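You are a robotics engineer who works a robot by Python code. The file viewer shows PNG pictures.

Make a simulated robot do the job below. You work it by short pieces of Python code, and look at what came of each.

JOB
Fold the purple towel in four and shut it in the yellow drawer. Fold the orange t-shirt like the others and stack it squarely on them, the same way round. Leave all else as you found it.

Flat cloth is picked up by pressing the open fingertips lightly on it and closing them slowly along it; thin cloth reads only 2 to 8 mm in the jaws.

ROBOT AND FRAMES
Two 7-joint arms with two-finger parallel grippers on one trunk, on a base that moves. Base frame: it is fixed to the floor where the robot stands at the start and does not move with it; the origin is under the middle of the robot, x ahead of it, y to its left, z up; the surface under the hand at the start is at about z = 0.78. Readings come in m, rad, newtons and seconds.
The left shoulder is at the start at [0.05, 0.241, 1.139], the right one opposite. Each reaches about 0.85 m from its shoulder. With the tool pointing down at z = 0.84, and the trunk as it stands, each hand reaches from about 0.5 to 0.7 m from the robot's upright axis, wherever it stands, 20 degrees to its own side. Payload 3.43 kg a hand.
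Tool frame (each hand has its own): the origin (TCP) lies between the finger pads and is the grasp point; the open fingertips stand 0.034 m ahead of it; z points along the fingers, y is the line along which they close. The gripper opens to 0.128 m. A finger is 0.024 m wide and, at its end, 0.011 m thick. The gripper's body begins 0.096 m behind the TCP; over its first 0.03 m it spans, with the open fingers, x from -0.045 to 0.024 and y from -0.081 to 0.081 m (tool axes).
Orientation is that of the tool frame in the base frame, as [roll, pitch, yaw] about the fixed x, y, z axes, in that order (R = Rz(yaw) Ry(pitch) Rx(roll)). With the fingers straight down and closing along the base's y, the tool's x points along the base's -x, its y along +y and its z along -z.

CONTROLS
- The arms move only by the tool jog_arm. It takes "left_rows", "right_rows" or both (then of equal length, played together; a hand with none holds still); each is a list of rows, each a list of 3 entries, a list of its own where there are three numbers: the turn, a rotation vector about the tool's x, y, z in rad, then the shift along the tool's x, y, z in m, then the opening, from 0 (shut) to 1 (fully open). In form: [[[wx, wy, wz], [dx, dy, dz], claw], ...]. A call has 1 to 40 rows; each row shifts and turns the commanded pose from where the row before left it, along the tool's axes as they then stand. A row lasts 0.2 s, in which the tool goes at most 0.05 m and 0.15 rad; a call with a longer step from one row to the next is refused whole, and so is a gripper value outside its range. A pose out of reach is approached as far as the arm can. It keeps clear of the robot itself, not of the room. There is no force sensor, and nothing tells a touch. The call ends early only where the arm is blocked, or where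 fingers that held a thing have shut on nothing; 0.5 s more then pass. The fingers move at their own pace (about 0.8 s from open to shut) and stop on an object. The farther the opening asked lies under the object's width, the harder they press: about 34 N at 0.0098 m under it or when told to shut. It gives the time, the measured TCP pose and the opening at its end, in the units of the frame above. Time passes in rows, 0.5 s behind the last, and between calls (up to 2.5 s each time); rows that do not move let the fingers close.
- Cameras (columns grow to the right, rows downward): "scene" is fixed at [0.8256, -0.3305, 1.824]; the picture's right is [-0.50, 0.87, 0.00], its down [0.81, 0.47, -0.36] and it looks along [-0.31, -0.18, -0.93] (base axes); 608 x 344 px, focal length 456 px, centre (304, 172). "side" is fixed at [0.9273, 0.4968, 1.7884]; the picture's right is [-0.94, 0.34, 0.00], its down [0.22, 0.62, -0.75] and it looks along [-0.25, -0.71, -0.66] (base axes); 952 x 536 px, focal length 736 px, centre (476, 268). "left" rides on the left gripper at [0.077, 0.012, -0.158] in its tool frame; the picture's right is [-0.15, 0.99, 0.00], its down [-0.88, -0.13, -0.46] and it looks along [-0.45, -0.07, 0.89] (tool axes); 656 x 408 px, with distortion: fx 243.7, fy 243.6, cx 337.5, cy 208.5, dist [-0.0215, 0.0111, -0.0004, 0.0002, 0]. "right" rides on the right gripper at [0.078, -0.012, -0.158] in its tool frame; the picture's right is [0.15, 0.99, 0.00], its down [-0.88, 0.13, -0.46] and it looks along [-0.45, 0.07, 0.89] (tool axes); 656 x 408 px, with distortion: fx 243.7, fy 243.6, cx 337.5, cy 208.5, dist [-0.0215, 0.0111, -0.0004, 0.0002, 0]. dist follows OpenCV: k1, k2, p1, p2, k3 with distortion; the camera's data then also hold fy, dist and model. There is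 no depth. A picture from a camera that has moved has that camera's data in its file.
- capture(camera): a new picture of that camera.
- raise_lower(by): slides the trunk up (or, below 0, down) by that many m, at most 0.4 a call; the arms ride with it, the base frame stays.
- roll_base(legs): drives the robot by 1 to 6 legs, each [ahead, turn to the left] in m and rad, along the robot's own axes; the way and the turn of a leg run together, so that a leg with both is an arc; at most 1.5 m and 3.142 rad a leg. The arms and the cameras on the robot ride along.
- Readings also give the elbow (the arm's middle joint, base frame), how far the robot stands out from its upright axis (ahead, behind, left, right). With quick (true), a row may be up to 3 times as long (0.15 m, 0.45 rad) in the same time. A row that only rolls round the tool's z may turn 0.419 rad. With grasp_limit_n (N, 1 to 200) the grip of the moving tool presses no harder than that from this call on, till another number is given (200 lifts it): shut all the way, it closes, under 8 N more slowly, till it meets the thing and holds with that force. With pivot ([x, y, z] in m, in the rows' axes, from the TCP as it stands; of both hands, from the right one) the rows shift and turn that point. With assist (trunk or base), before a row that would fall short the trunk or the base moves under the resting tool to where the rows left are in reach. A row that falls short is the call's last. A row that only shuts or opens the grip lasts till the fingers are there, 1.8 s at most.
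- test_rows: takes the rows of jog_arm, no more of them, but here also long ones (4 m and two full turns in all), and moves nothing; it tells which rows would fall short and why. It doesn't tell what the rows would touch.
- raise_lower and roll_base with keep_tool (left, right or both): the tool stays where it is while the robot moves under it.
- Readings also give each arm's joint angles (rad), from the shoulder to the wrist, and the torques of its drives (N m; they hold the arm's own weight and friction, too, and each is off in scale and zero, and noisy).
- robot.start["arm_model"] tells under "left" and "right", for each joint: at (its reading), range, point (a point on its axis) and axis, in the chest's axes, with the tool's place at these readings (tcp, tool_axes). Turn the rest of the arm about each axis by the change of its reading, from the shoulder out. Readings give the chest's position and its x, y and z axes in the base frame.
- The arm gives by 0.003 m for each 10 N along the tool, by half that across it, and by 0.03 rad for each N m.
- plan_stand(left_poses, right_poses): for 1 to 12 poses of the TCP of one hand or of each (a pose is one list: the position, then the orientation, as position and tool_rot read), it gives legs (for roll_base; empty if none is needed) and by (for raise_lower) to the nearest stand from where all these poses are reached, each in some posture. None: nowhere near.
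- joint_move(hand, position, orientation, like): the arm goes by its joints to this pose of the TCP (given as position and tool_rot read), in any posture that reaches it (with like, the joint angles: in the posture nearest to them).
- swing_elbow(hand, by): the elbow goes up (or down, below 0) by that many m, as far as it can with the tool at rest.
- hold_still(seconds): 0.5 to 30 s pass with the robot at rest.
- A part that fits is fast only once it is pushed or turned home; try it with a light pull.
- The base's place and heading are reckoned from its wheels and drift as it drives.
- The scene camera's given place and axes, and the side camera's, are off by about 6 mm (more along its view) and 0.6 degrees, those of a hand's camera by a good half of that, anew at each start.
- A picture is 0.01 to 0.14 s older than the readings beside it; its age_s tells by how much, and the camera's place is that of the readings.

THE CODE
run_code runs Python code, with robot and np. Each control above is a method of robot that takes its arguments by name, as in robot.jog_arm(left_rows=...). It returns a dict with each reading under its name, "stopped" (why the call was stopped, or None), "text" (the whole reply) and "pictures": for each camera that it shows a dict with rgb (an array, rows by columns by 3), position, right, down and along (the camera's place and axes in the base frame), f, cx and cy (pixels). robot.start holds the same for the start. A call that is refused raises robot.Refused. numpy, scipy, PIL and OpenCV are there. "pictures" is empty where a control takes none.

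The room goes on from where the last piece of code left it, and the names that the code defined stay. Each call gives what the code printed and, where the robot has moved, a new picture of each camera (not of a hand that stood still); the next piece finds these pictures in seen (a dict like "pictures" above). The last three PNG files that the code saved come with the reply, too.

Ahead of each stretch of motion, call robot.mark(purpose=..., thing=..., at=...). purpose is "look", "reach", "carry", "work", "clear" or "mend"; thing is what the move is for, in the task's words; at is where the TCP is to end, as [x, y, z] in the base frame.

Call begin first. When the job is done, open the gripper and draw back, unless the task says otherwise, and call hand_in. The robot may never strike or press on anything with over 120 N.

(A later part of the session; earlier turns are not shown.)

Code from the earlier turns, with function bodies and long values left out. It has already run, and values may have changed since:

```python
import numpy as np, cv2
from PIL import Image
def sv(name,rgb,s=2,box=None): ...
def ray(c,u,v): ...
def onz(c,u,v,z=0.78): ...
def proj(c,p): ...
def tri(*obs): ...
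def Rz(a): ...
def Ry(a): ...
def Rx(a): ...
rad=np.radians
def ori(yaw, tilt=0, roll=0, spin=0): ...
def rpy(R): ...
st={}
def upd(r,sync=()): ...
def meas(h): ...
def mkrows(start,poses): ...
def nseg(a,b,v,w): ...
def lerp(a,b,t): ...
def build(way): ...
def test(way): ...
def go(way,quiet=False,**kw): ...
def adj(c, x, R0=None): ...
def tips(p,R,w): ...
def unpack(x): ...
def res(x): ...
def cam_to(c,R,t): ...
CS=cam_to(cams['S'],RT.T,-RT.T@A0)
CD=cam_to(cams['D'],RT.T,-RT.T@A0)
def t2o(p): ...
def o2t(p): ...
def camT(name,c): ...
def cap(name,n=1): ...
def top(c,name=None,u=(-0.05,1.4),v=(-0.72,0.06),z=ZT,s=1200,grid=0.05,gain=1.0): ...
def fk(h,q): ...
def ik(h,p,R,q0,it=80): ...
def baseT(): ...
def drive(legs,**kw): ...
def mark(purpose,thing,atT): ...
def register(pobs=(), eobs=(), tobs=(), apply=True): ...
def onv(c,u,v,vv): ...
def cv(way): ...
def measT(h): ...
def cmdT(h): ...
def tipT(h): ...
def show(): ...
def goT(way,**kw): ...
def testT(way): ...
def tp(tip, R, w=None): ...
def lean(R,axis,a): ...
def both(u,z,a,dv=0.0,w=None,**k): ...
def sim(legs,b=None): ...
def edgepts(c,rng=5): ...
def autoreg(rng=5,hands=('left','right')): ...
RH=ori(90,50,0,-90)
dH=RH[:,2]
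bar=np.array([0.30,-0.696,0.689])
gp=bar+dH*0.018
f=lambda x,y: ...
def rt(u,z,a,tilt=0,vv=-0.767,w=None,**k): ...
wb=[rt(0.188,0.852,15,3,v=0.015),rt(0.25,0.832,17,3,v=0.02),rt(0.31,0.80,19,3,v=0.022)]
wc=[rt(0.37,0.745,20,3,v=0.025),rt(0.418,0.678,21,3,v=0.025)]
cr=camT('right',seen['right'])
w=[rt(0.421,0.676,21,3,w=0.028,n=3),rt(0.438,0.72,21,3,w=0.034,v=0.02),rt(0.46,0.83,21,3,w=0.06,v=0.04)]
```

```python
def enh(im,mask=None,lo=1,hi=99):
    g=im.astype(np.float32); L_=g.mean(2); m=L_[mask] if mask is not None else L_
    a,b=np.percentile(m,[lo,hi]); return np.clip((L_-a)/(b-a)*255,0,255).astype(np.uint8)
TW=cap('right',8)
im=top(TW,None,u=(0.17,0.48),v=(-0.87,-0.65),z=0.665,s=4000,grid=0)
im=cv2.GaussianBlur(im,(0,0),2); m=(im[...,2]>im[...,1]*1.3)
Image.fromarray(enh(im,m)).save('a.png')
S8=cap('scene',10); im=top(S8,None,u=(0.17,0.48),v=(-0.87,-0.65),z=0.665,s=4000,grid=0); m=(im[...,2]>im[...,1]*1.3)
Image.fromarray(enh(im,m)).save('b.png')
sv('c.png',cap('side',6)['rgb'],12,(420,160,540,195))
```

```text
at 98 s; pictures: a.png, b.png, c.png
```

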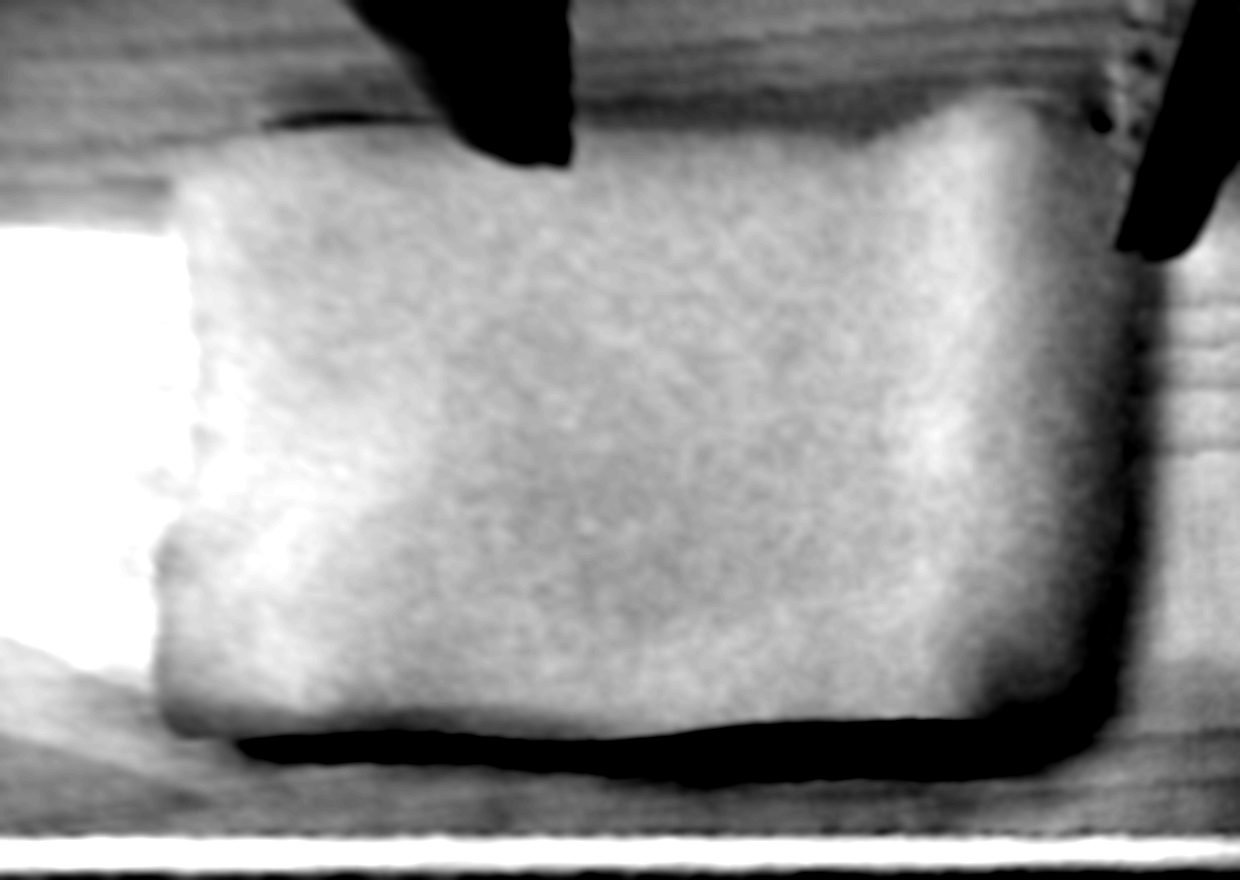

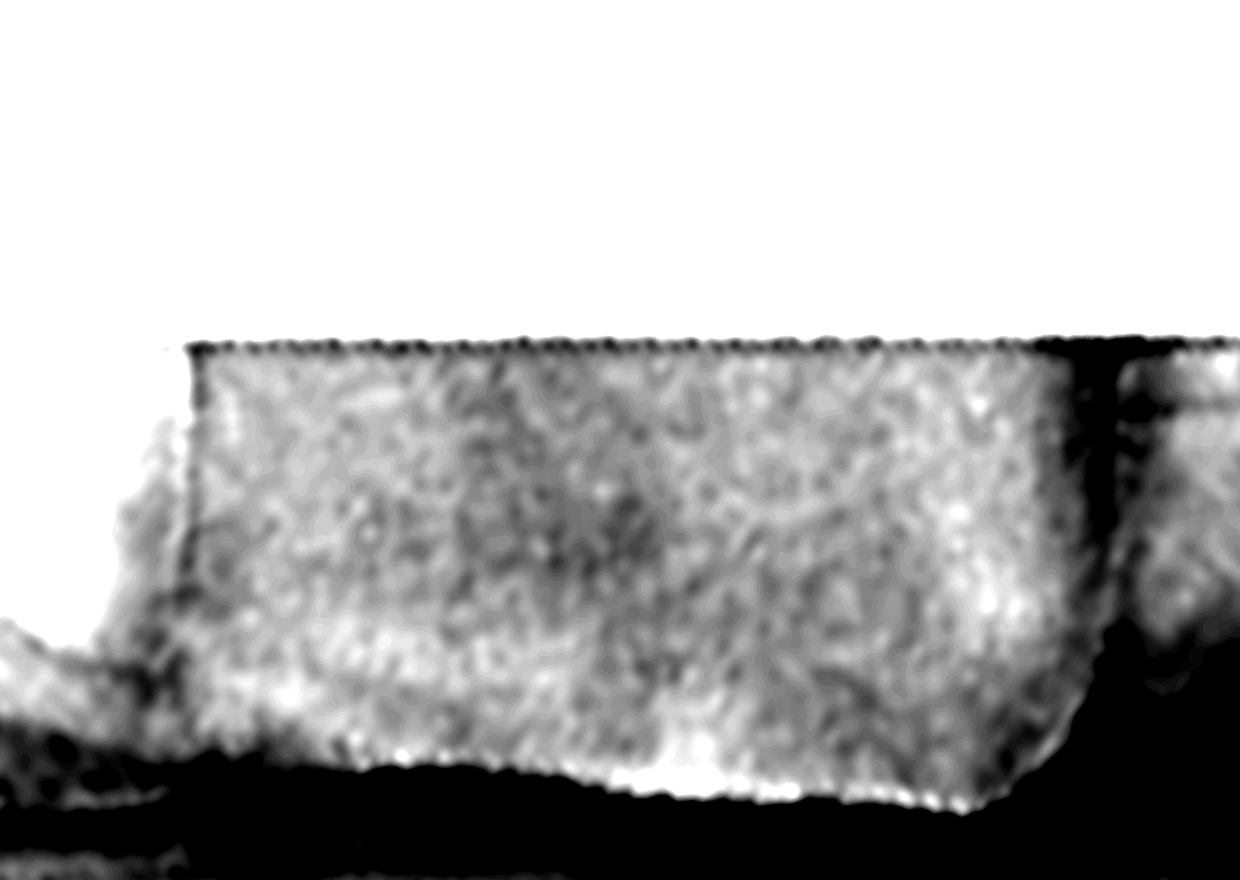

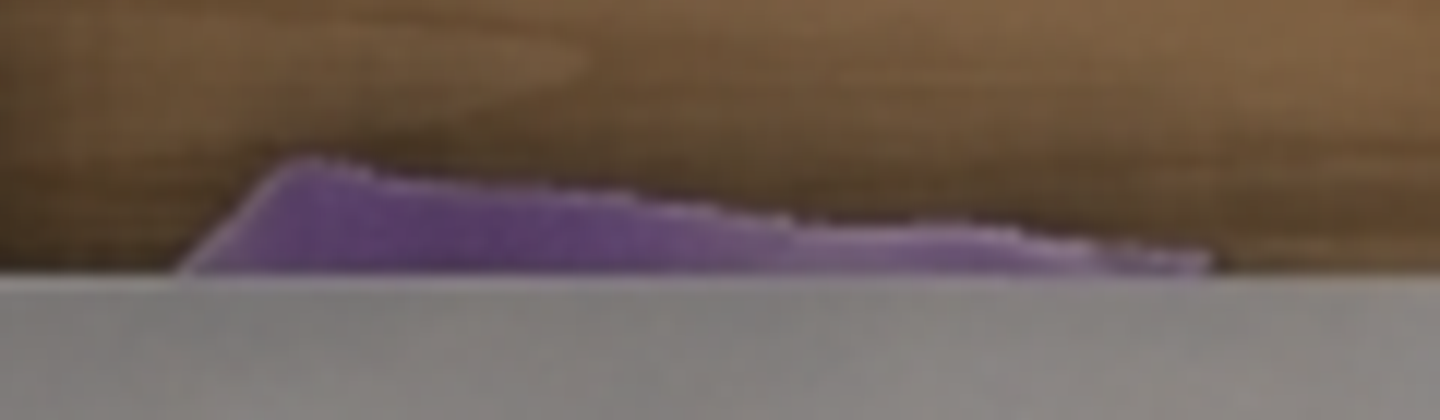

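```python
def r2(u,z,a,vv=-0.758,w=None,yaw=0,**k): return dict(right=tp([u,vv,z],lean(ori(yaw),[0,1,0],a),w),**k)
for a in(15,25,32):
    w=[r2(0.30,0.80,a,w=0.045),r2(0.228,0.70,a),r2(0.222,0.66,a)]
    testT(w)
```

```text
16 rows; every row is in reach
16 rows; every row is in reach
16 rows; every row is in reach
at 98 s; pictures: scene, side
```

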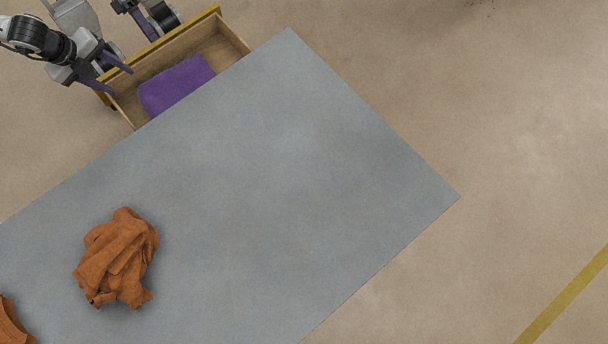

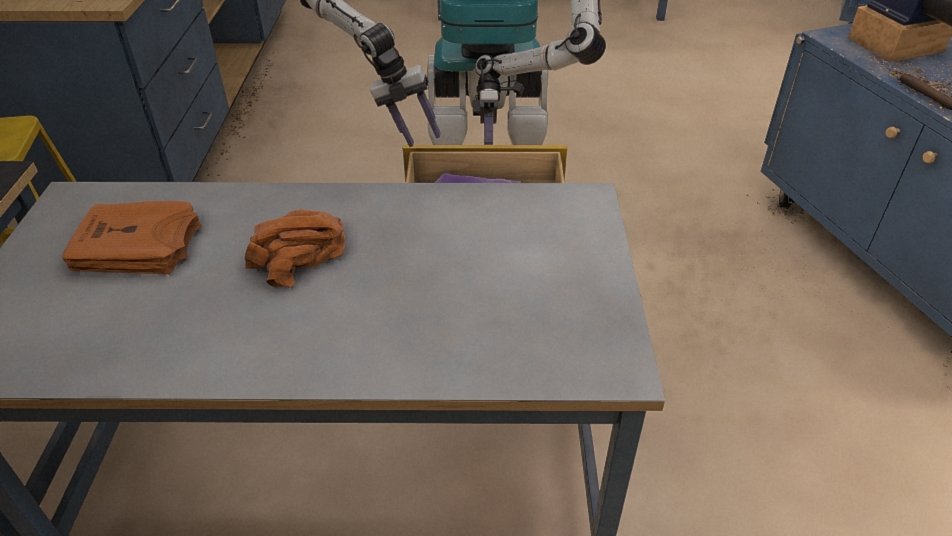

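```python
w=[r2(0.30,0.80,14,w=0.045),r2(0.226,0.72,14),r2(0.222,0.685,14)]
if testT(w):
    mark('mend','purple towel',[0.23,-0.758,0.718]); goT(w)
    TW2=cap('right',6); sv('b.png',TW2['rgb'],4,(170,60,510,280))
    im=top(TW2,'c.png',u=(0.12,0.42),v=(-0.88,-0.64),z=0.660,s=4000,grid=0.02,gain=1.3)
```

```text
16 rows; every row is in reach
left tip [ 0.3    -0.9116  0.6783] err [0.1 0.6 0.8] rot 0.008 w 0.0096 q [ 1.05  0.07 -2.17  1.83  0.1  -1.67  0.61] elb [ 0.05 -1.    0.98]
right tip [ 0.2218 -0.7583  0.6853] err [-0.2 -0.3  0.3] rot 0.003 w 0.044 q [ 1.25 -0.18 -1.72  0.53  1.69 -1.1   2.24] elb [ 0.47 -0.98  1.04]
t 101.2 chest z 1.1392
at 101 s; pictures: scene, right, side, b.png, c.png
```

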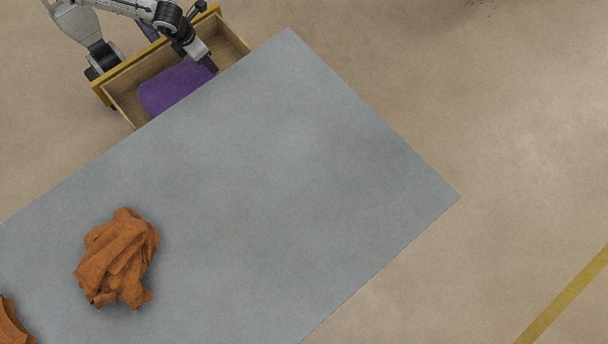

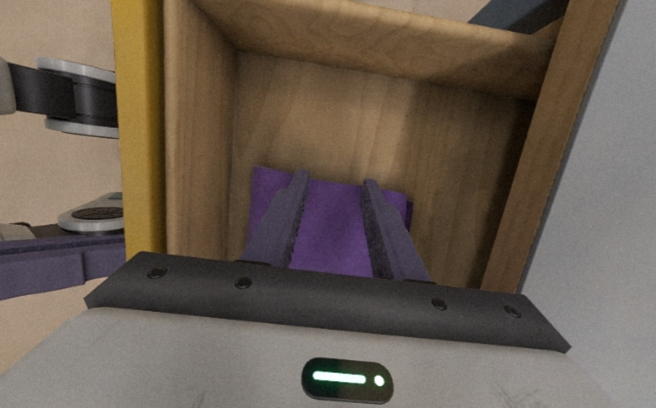

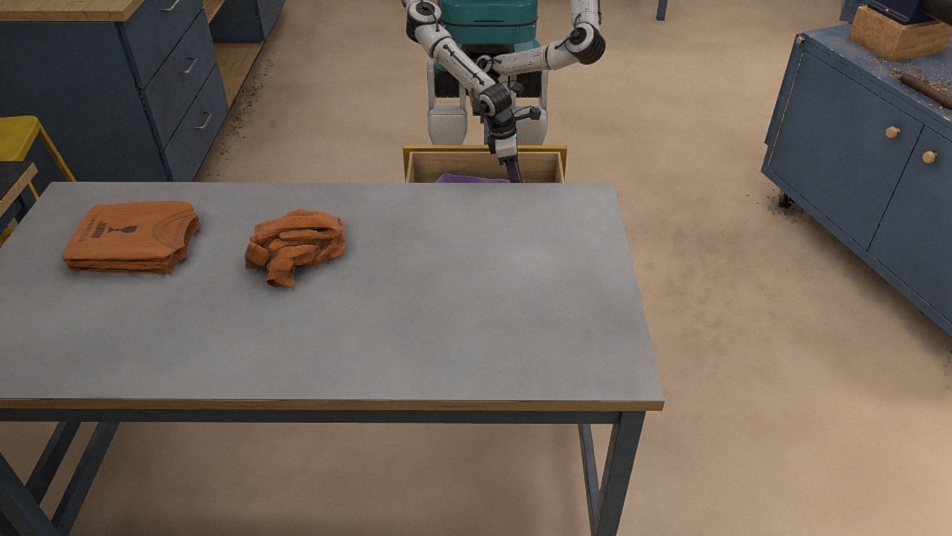

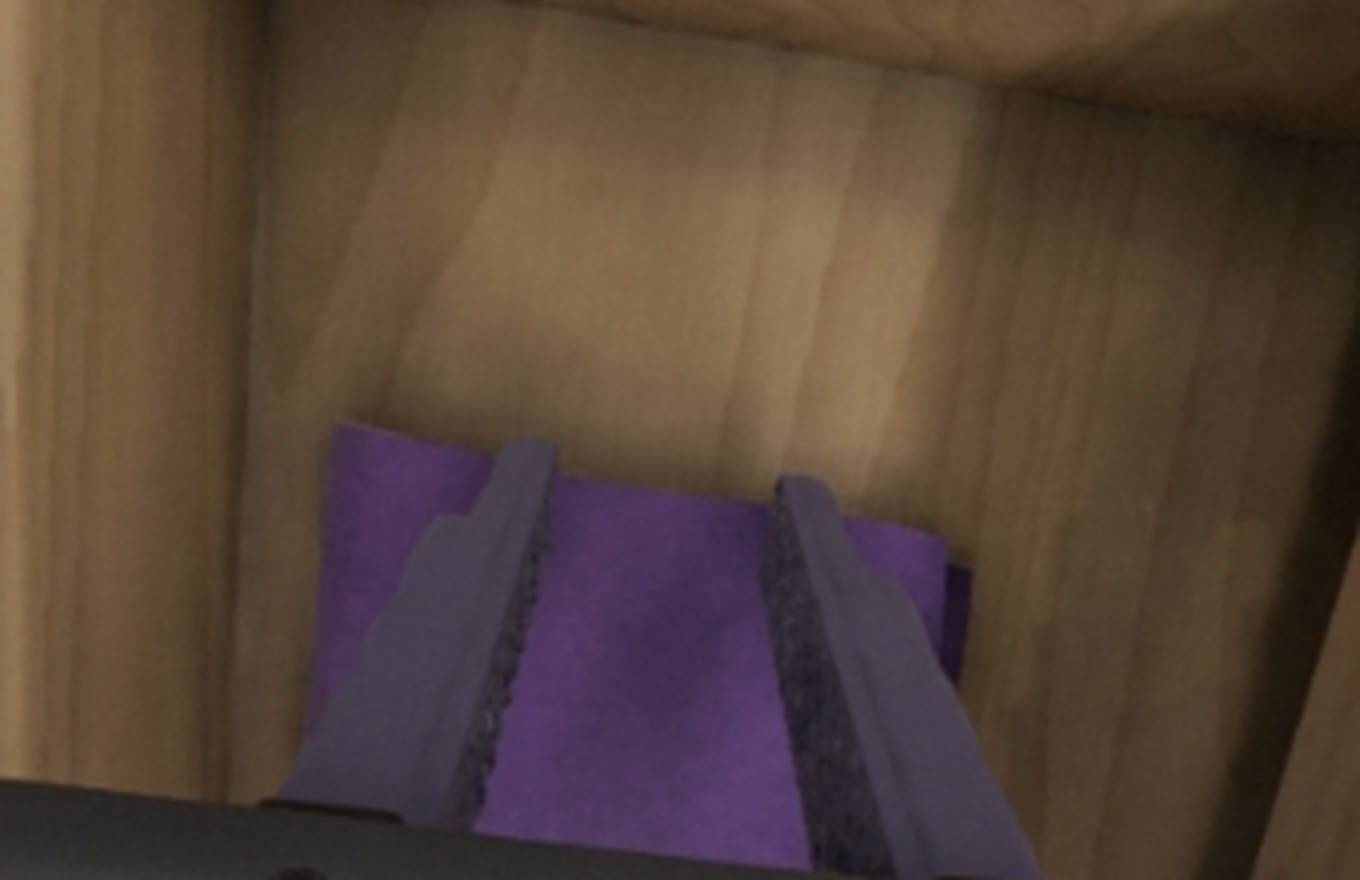

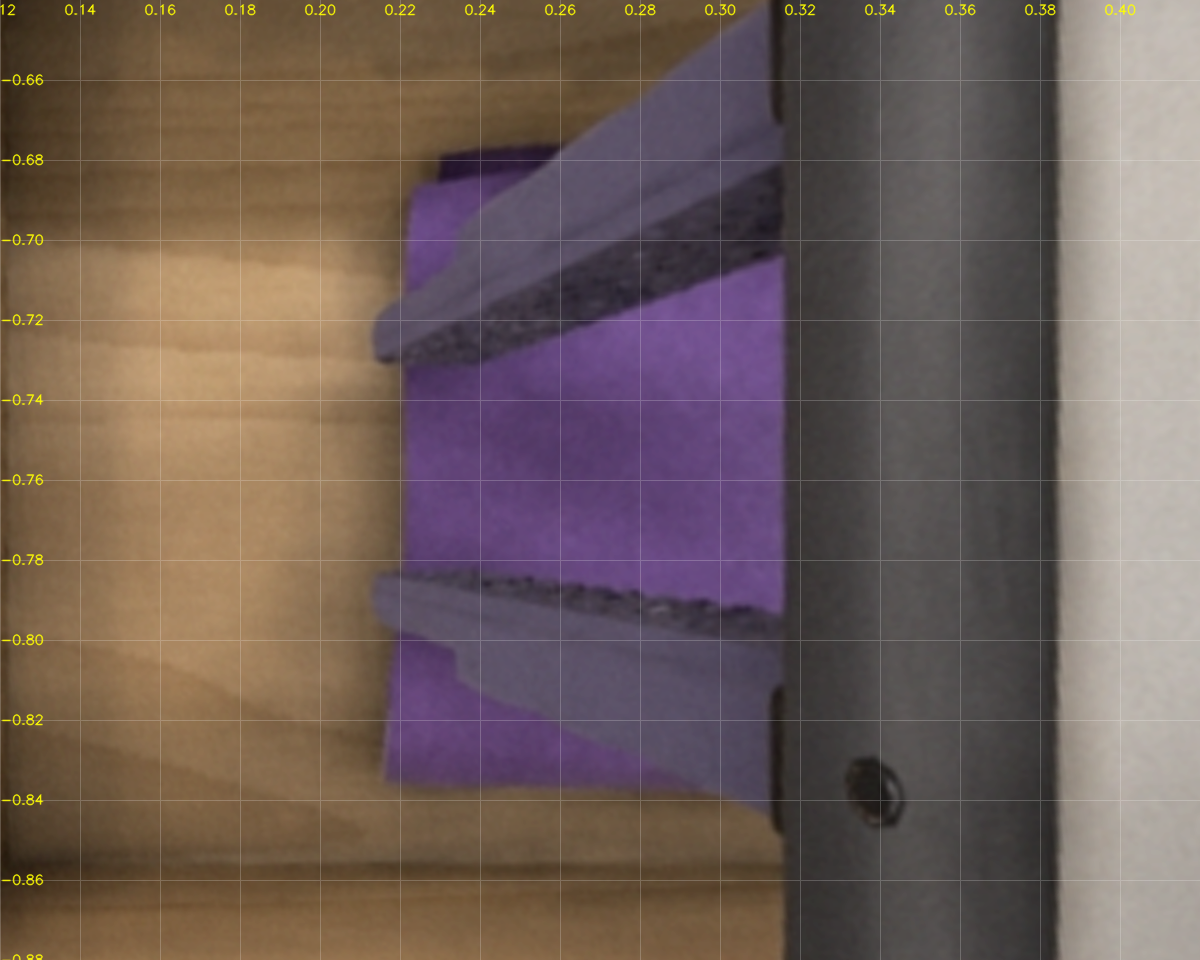

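```python
print('top far',tri((TW,418.4,180.6),(TW2,406.5,195)))
print('top near',tri((TW,445.6,99.6),(TW2,254.25,166),(CS,110+718/8,20+258/8)))
print('low far',tri((TW,408,184.4),(TW2,413,202.5)))
print('floor corner',tri((TW,250+1185/5,40+258/5),(TW2,238,52)), [onz(TW2,238,52,z) for z in(0.645,0.65,0.655)])
im=TW2['rgb'][150:260,235:430]; im=cv2.resize(im,None,fx=7,fy=7,interpolation=cv2.INTER_CUBIC); Image.fromarray(np.clip(im*2.0,0,255).astype(np.uint8)).save('a.png')
```

```text
top far (array([ 0.2216, -0.6925,  0.6741]), [0.0006065576454005483, 0.0006065576454007622])
top near (array([ 0.2136, -0.8336,  0.6654]), [0.0010521260548685056, 0.00224368303895088, 0.0027309596223176903])
low far (array([ 0.2302, -0.6785,  0.6595]), [0.0001757468574613537, 0.00017574685746155131])
floor corner (array([ 0.1223, -0.8558,  0.6586]), [0.00026813769776473884, 0.0002681376977649435]) [array([ 0.1183, -0.8606,  0.645 ]), array([ 0.1198, -0.8588,  0.65  ]), array([ 0.1214, -0.8569,  0.655 ])]
at 101 s; pictures: a.png
```

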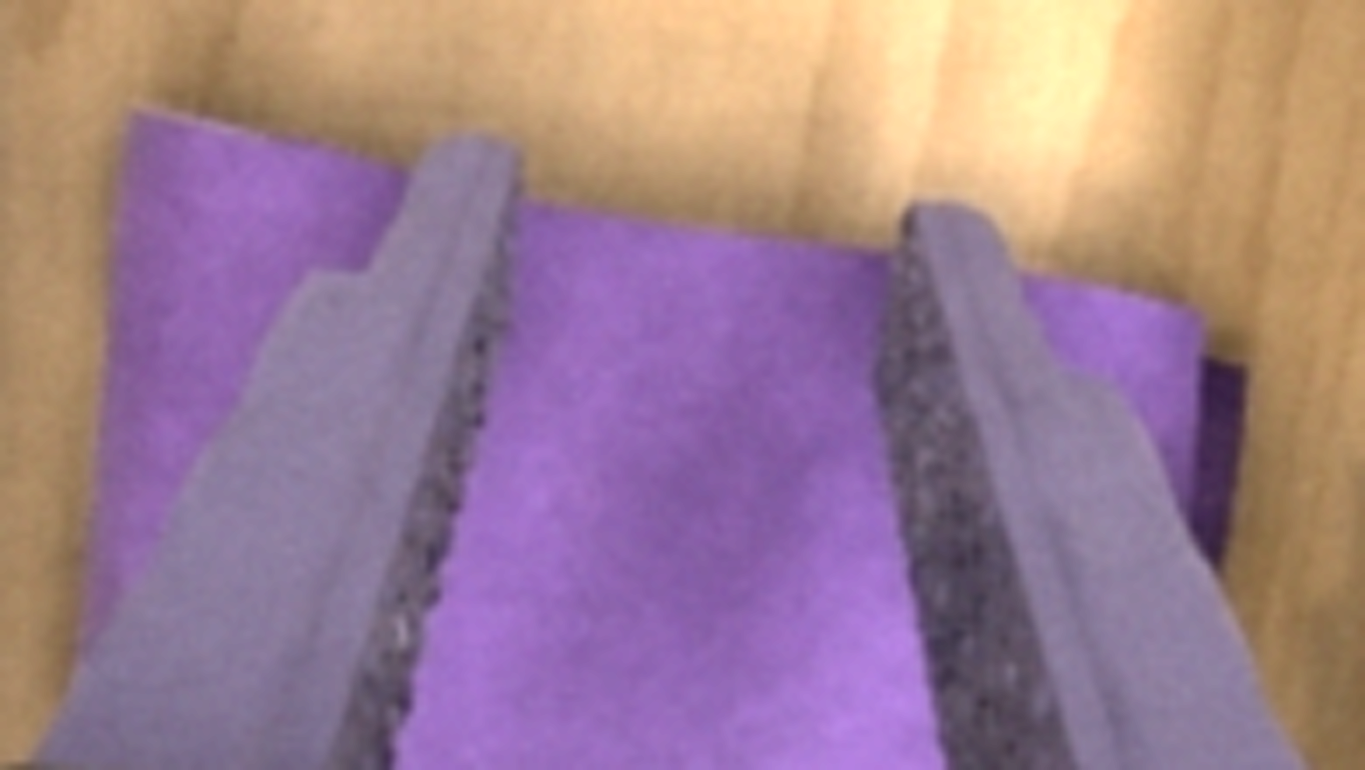

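```python
wa=[r2(0.25,0.80,14,v=0.04),dict(right=tp([0.50,-0.78,0.97],ori(80,15),0.06),v=0.045)]
wb=[dict(left=tp(gp+[0,-0.02,0],RH),v=0.03),dict(left=tp(gp+[0,0.002,0],RH),v=0.008)]
if testT(wa+wb):
    mark('clear','purple towel',[0.50,-0.79,1.0]); goT(wa,quiet=True)
    mark('work','yellow drawer',gp-dH*0.034); goT(wb)
    c=cap('left',2); sv('a.png',c['rgb'],3,(250,0,500,270))
```

```text
24 rows; every row is in reach
left tip [ 0.2994 -0.6822  0.6782] err [-0.4 -1.9  0.8] rot 0.012 w 0.0096 q [ 1.2   0.03 -2.04  1.16  0.33 -1.    0.31] elb [ 0.07 -0.98  1.02]
right tip [ 0.4996 -0.7798  0.9712] err [-0.5  0.1  1.2] rot 0.003 w 0.0603 q [ 1.9   0.71 -1.71  1.72  1.58 -1.51  1.18] elb [ 0.73 -1.03  1.21]
t 107.0 chest z 1.1391
at 107 s; pictures: scene, right, left, side, a.png
```

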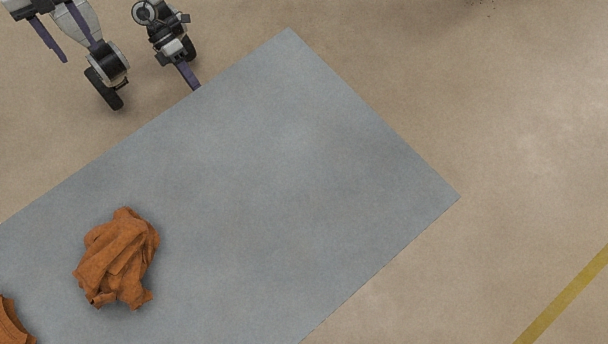

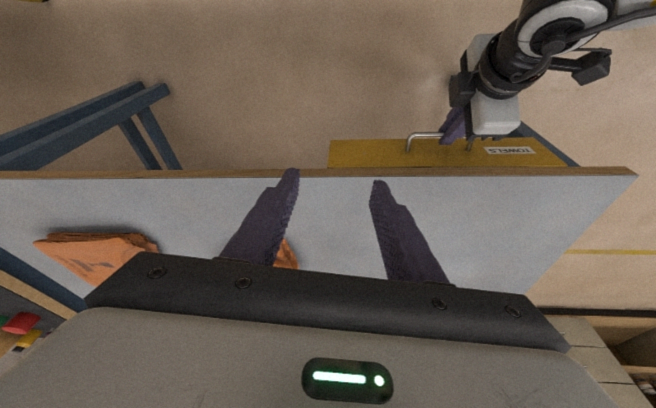

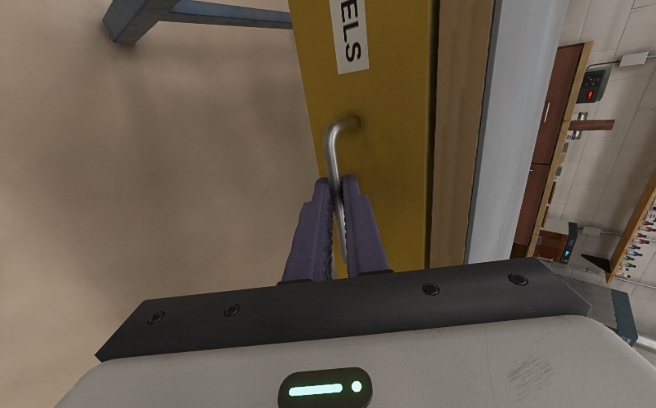

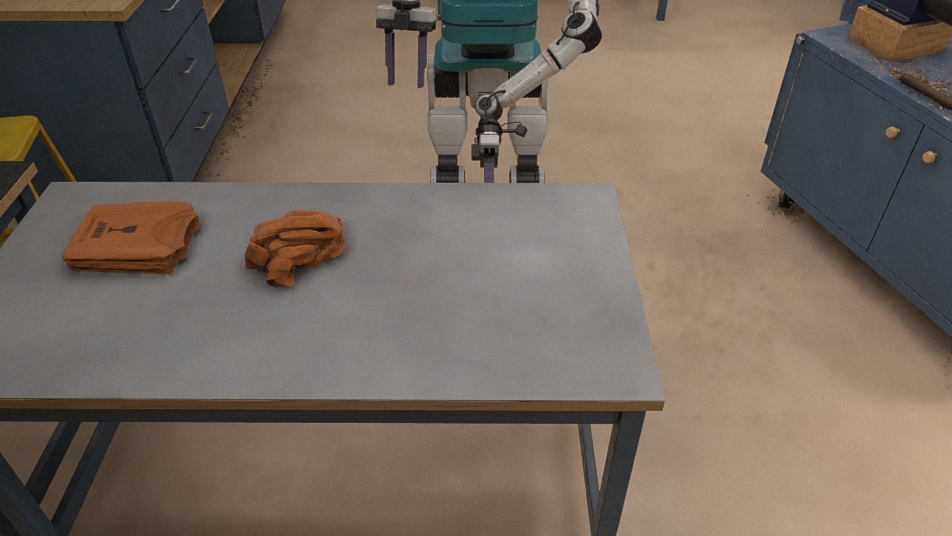

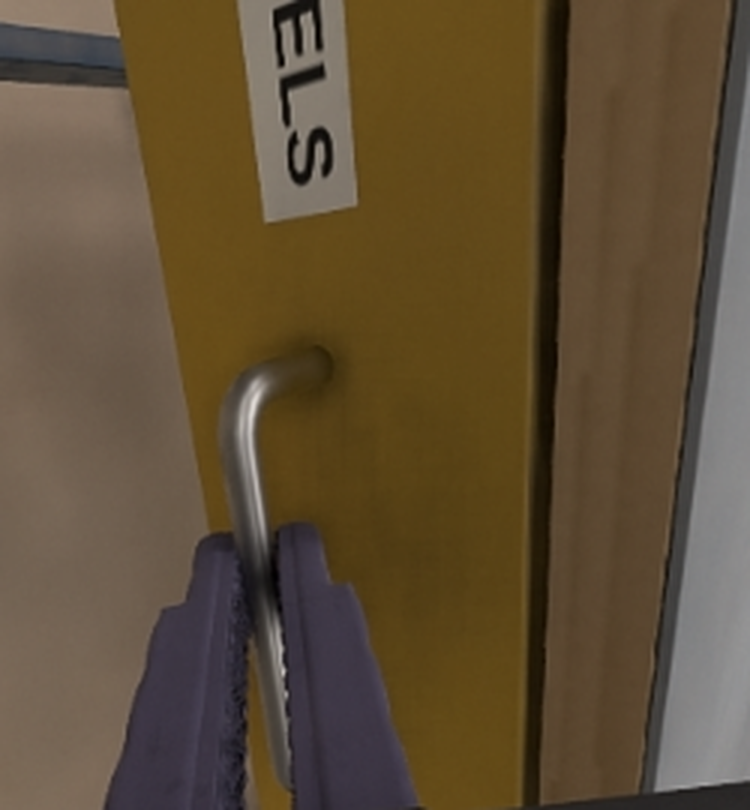

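```python
w=[dict(left=tp(gp,RH,0.028),n=2),dict(left=tp(bar-dH*0.035,RH),v=0.03),dict(left=tp([0.22,-0.78,0.82],ori(90,40,0,-55),0.045)),dict(left=tp([0.14,-0.80,0.97],ori(90,15,0,-10),0.06))]
if testT(w):
    mark('clear','yellow drawer',[0.14,-0.81,1.0]); goT(w)
def gam(im,g=0.75,k=1.15): return np.clip(255*(im/255.)**g*k,0,255).astype(np.uint8)
def zoom(c,box,s,name=None,sharp=0.6,ticks=10):
    im=c['rgb'][box[1]:box[3],box[0]:box[2]]; im=cv2.resize(im,None,fx=s,fy=s,interpolation=cv2.INTER_LANCZOS4).astype(np.float32)
    im=np.clip(im+sharp*(im-cv2.GaussianBlur(im,(0,0),s*1.2)),0,255); im=gam(im).copy()
    if ticks:
        for x in range(int(np.ceil(box[0]/ticks))*ticks,box[2],ticks): X_=int((x-box[0])*s); cv2.line(im,(X_,0),(X_,8),(255,255,0),1); cv2.putText(im,str(x),(X_-12,20),0,0.4,(255,255,0),1,cv2.LINE_AA)
        for y in range(int(np.ceil(box[1]/ticks))*ticks,box[3],ticks): Y_=int((y-box[1])*s); cv2.line(im,(0,Y_),(8,Y_),(255,255,0),1); cv2.putText(im,str(y),(10,Y_+4),0,0.4,(255,255,0),1,cv2.LINE_AA)
    if name: Image.fromarray(im).save(name)
    return im
S9,D9=cap('scene',8),cap('side',8)
zoom(S9,(60,195,175,320),9,'a.png'); zoom(D9,(235,200,355,298),11,'b.png'); zoom(D9,(55,190,210,285),9,'c.png');
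```

```text
16 rows; every row is in reach
left tip [ 0.1397 -0.7998  0.971 ] err [-0.3  0.3  1.1] rot 0.004 w 0.0607 q [ 1.57  0.64 -1.28  1.77  1.39 -1.74  0.91] elb [-0.11 -1.01  1.15]
right tip [ 0.4996 -0.7795  0.9708] err [-0.4  0.4  0.8] rot 0.002 w 0.0603 q [ 1.89  0.71 -1.71  1.72  1.58 -1.5   1.18] elb [ 0.73 -1.03  1.22]
t 111.0 chest z 1.1401
at 111 s; pictures: scene, left, side, a.png, b.png, c.png
```

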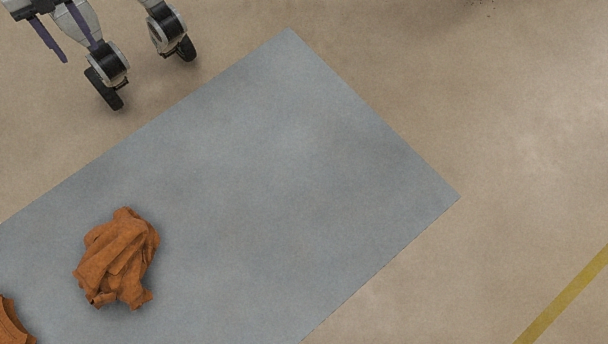

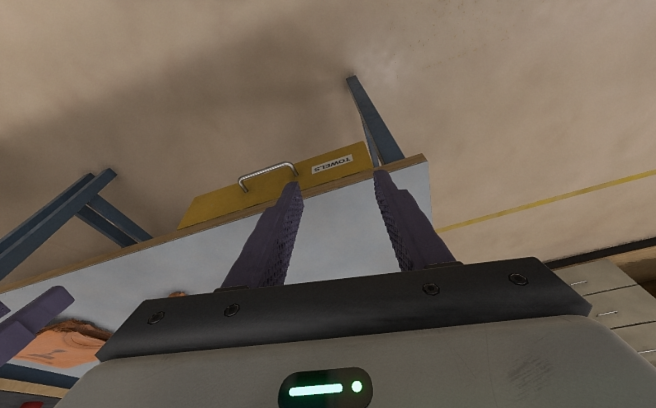

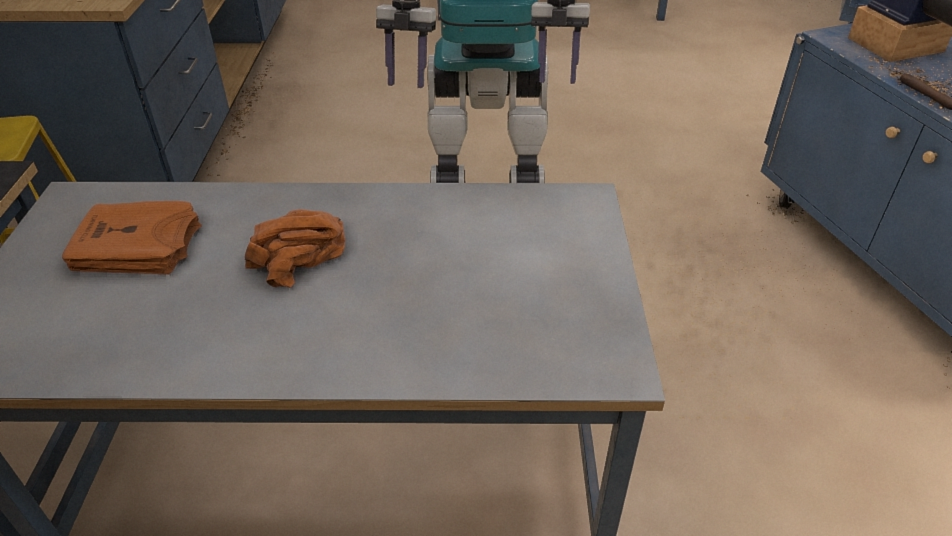

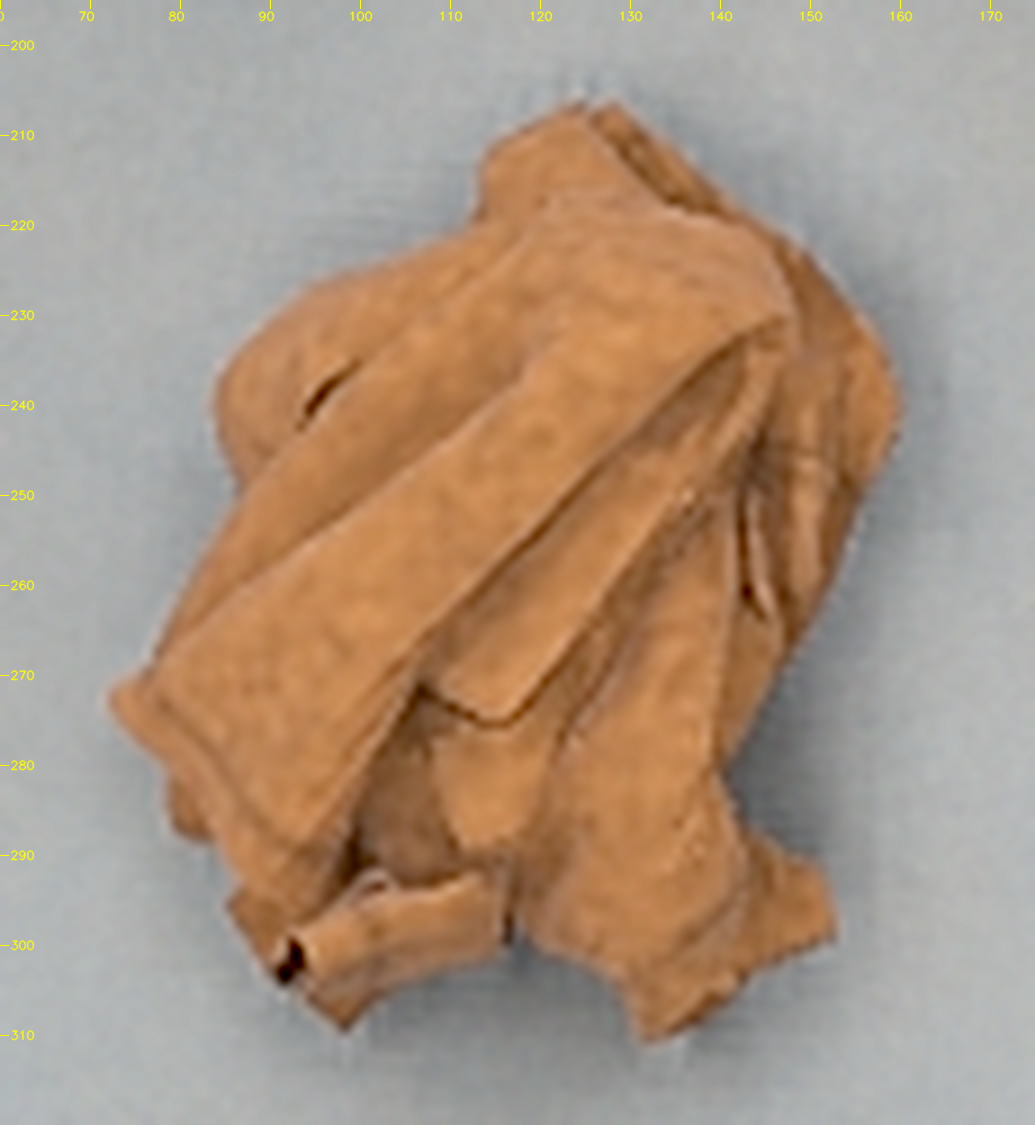

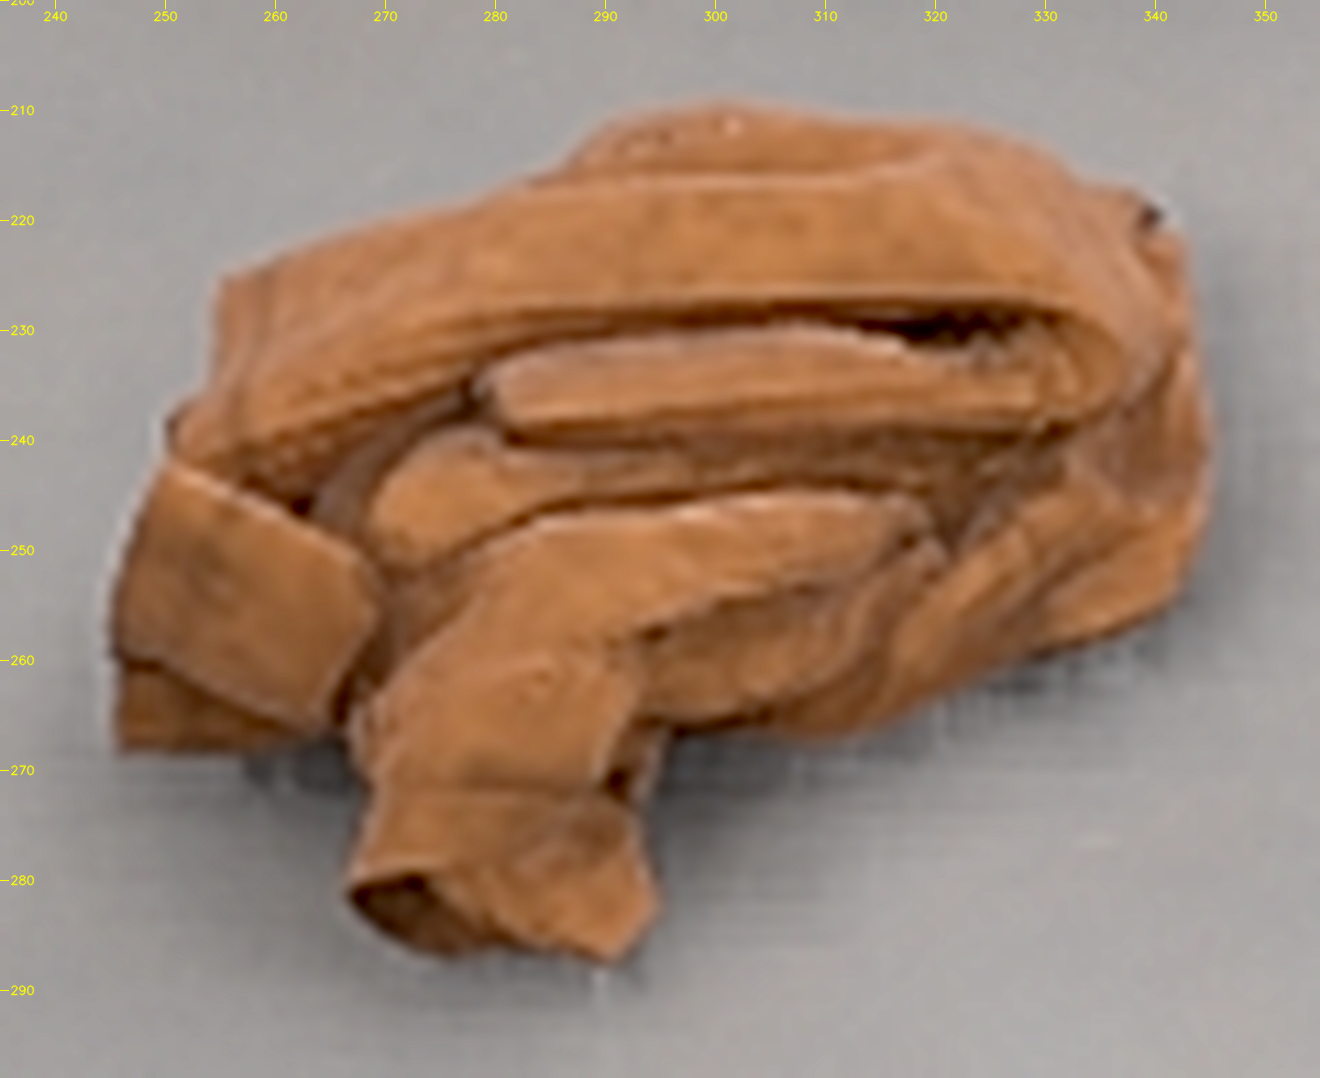

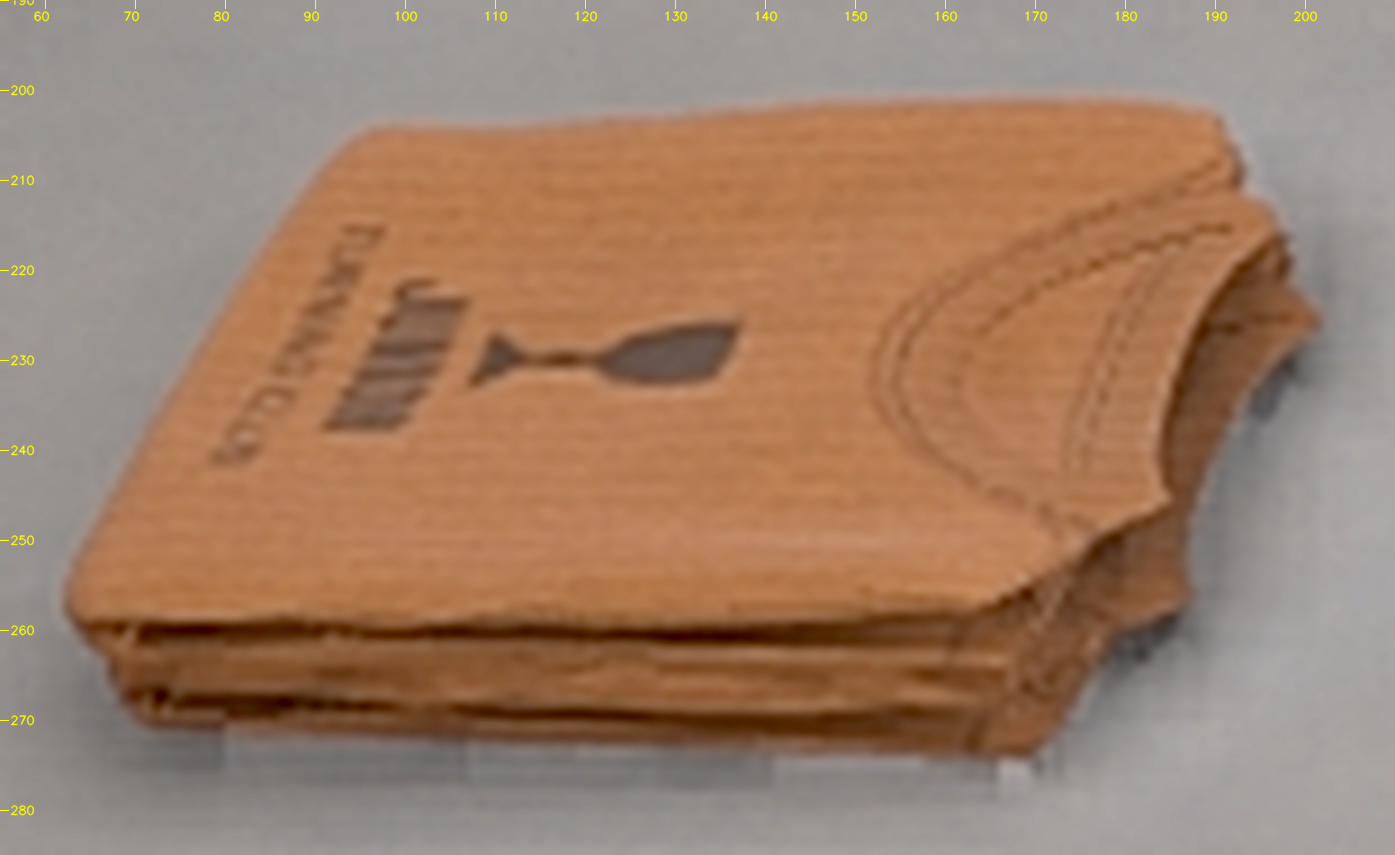

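```python
legs=[[0.232,rad(-53)],[0.232,rad(52.5)]]
print(sim(legs))
mark('reach','orange t-shirt',[0.70,-0.38,1.0])
drive(legs)
cl,cr=cap('left'),cap('right')
top(cl,'a.png',s=900); top(cr,'b.png',s=900);
```

```text
[ 0.4982 -0.916  90.0153]
base in T [ 0.4979 -0.9062] 90.0 t 116.3
at 116 s; pictures: scene, right, left, side, a.png, b.png
```

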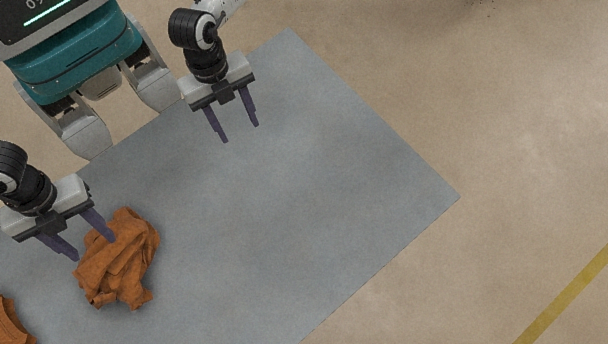

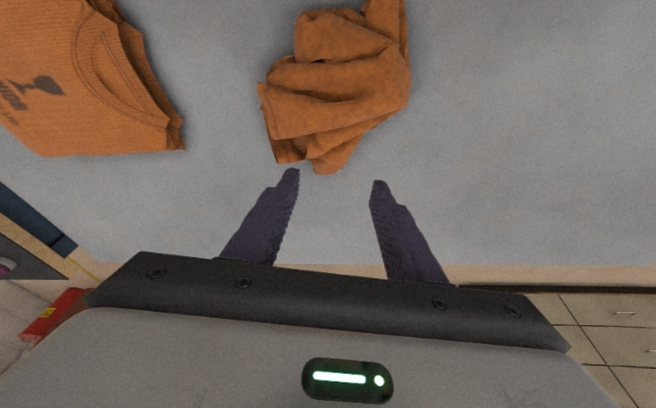

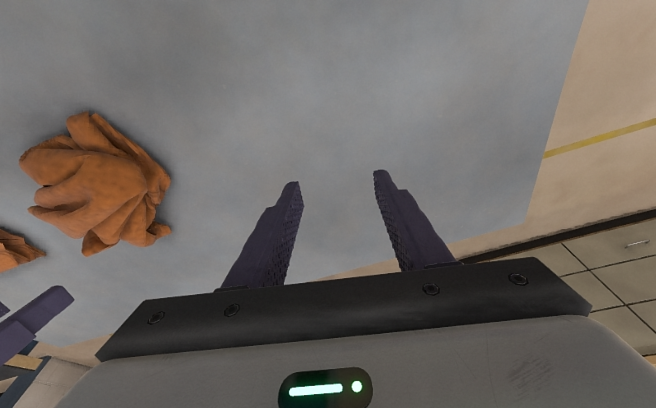

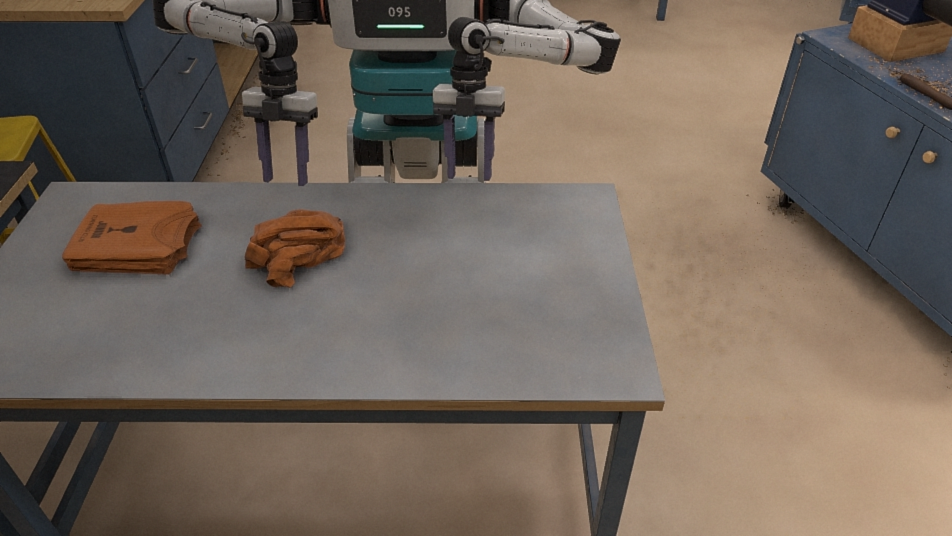

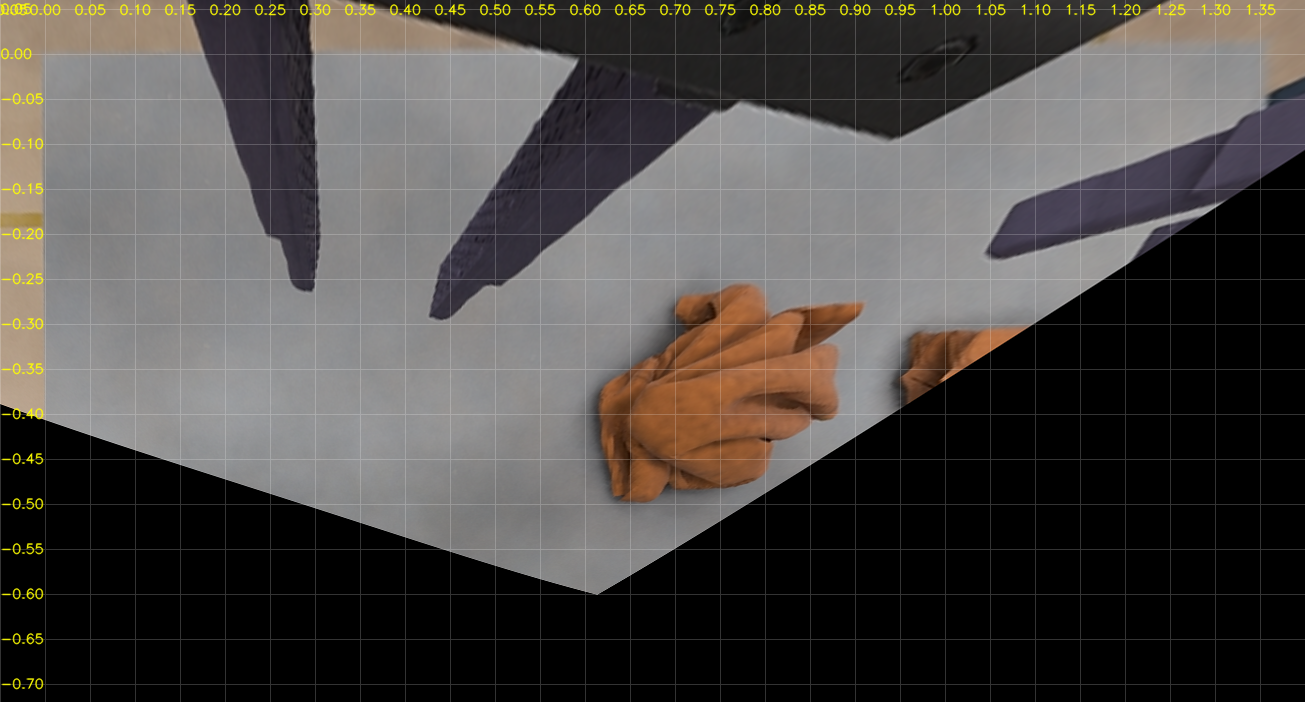

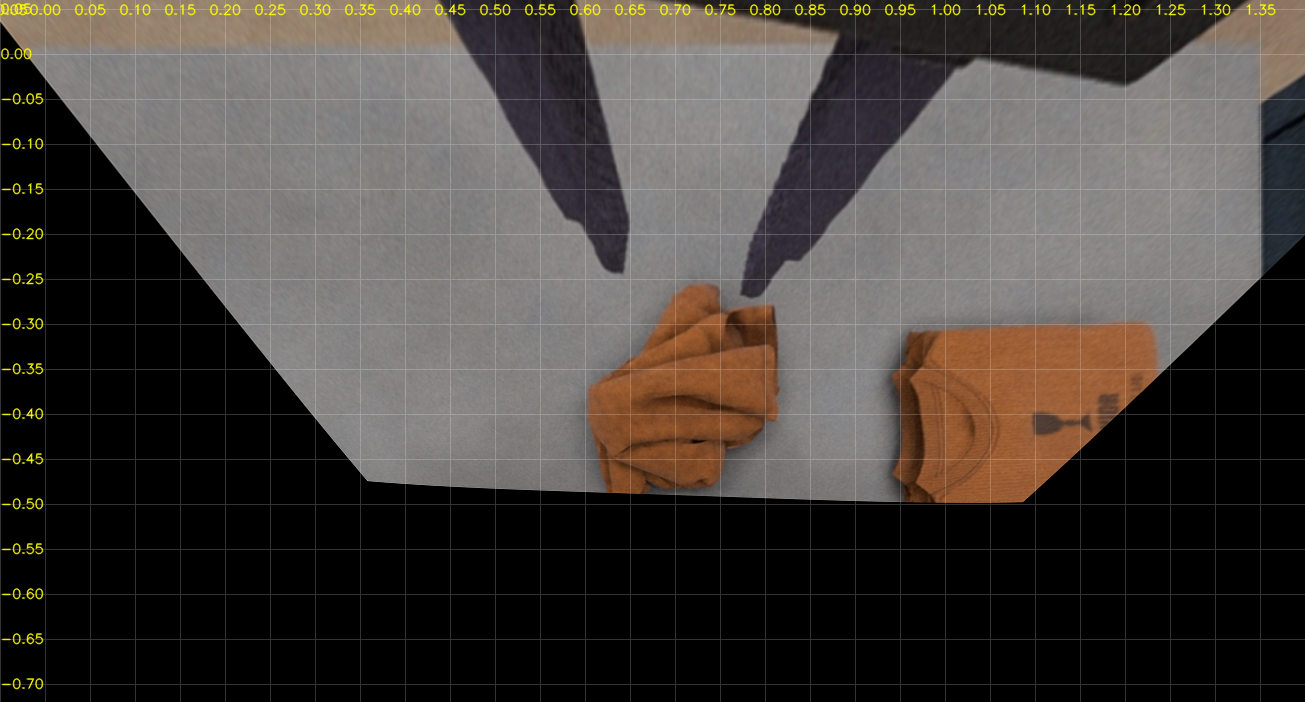

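```python
autoreg(7); autoreg(3)
H1L,H1R=cap('left',6),cap('right',6)
print(proj(CS,np.array([o2t(p) for h in('left','right') for p in tips(*meas(h),st[h+'_width'])])))
print(proj(CD,np.array([o2t(p) for h in('left','right') for p in tips(*meas(h),st[h+'_width'])])))
zoom(H1R,(240,0,430,185),6,'a.png'); zoom(H1L,(5,100,190,270),6,'b.png');
```

```text
autoreg {'AB': 36, 'AE': 70, 'CE': 20} shift [ 0.0007 -0.0038] -0.03 base [ 0.4986 -0.91  ] 89.97
autoreg {'AB': 36, 'AE': 62, 'CE': 21} shift [-0.0036 -0.0016] -0.29 base [ 0.495  -0.9116] 89.68
[[226.576  139.5156]
 [256.3489 123.6429]
 [ 78.6269 256.5627]
 [113.7851 238.5007]]
[[453.4894 177.643 ]
 [488.8917 179.904 ]
 [268.9041 181.1937]
 [303.0829 185.1191]]
at 116 s; pictures: a.png, b.png
```

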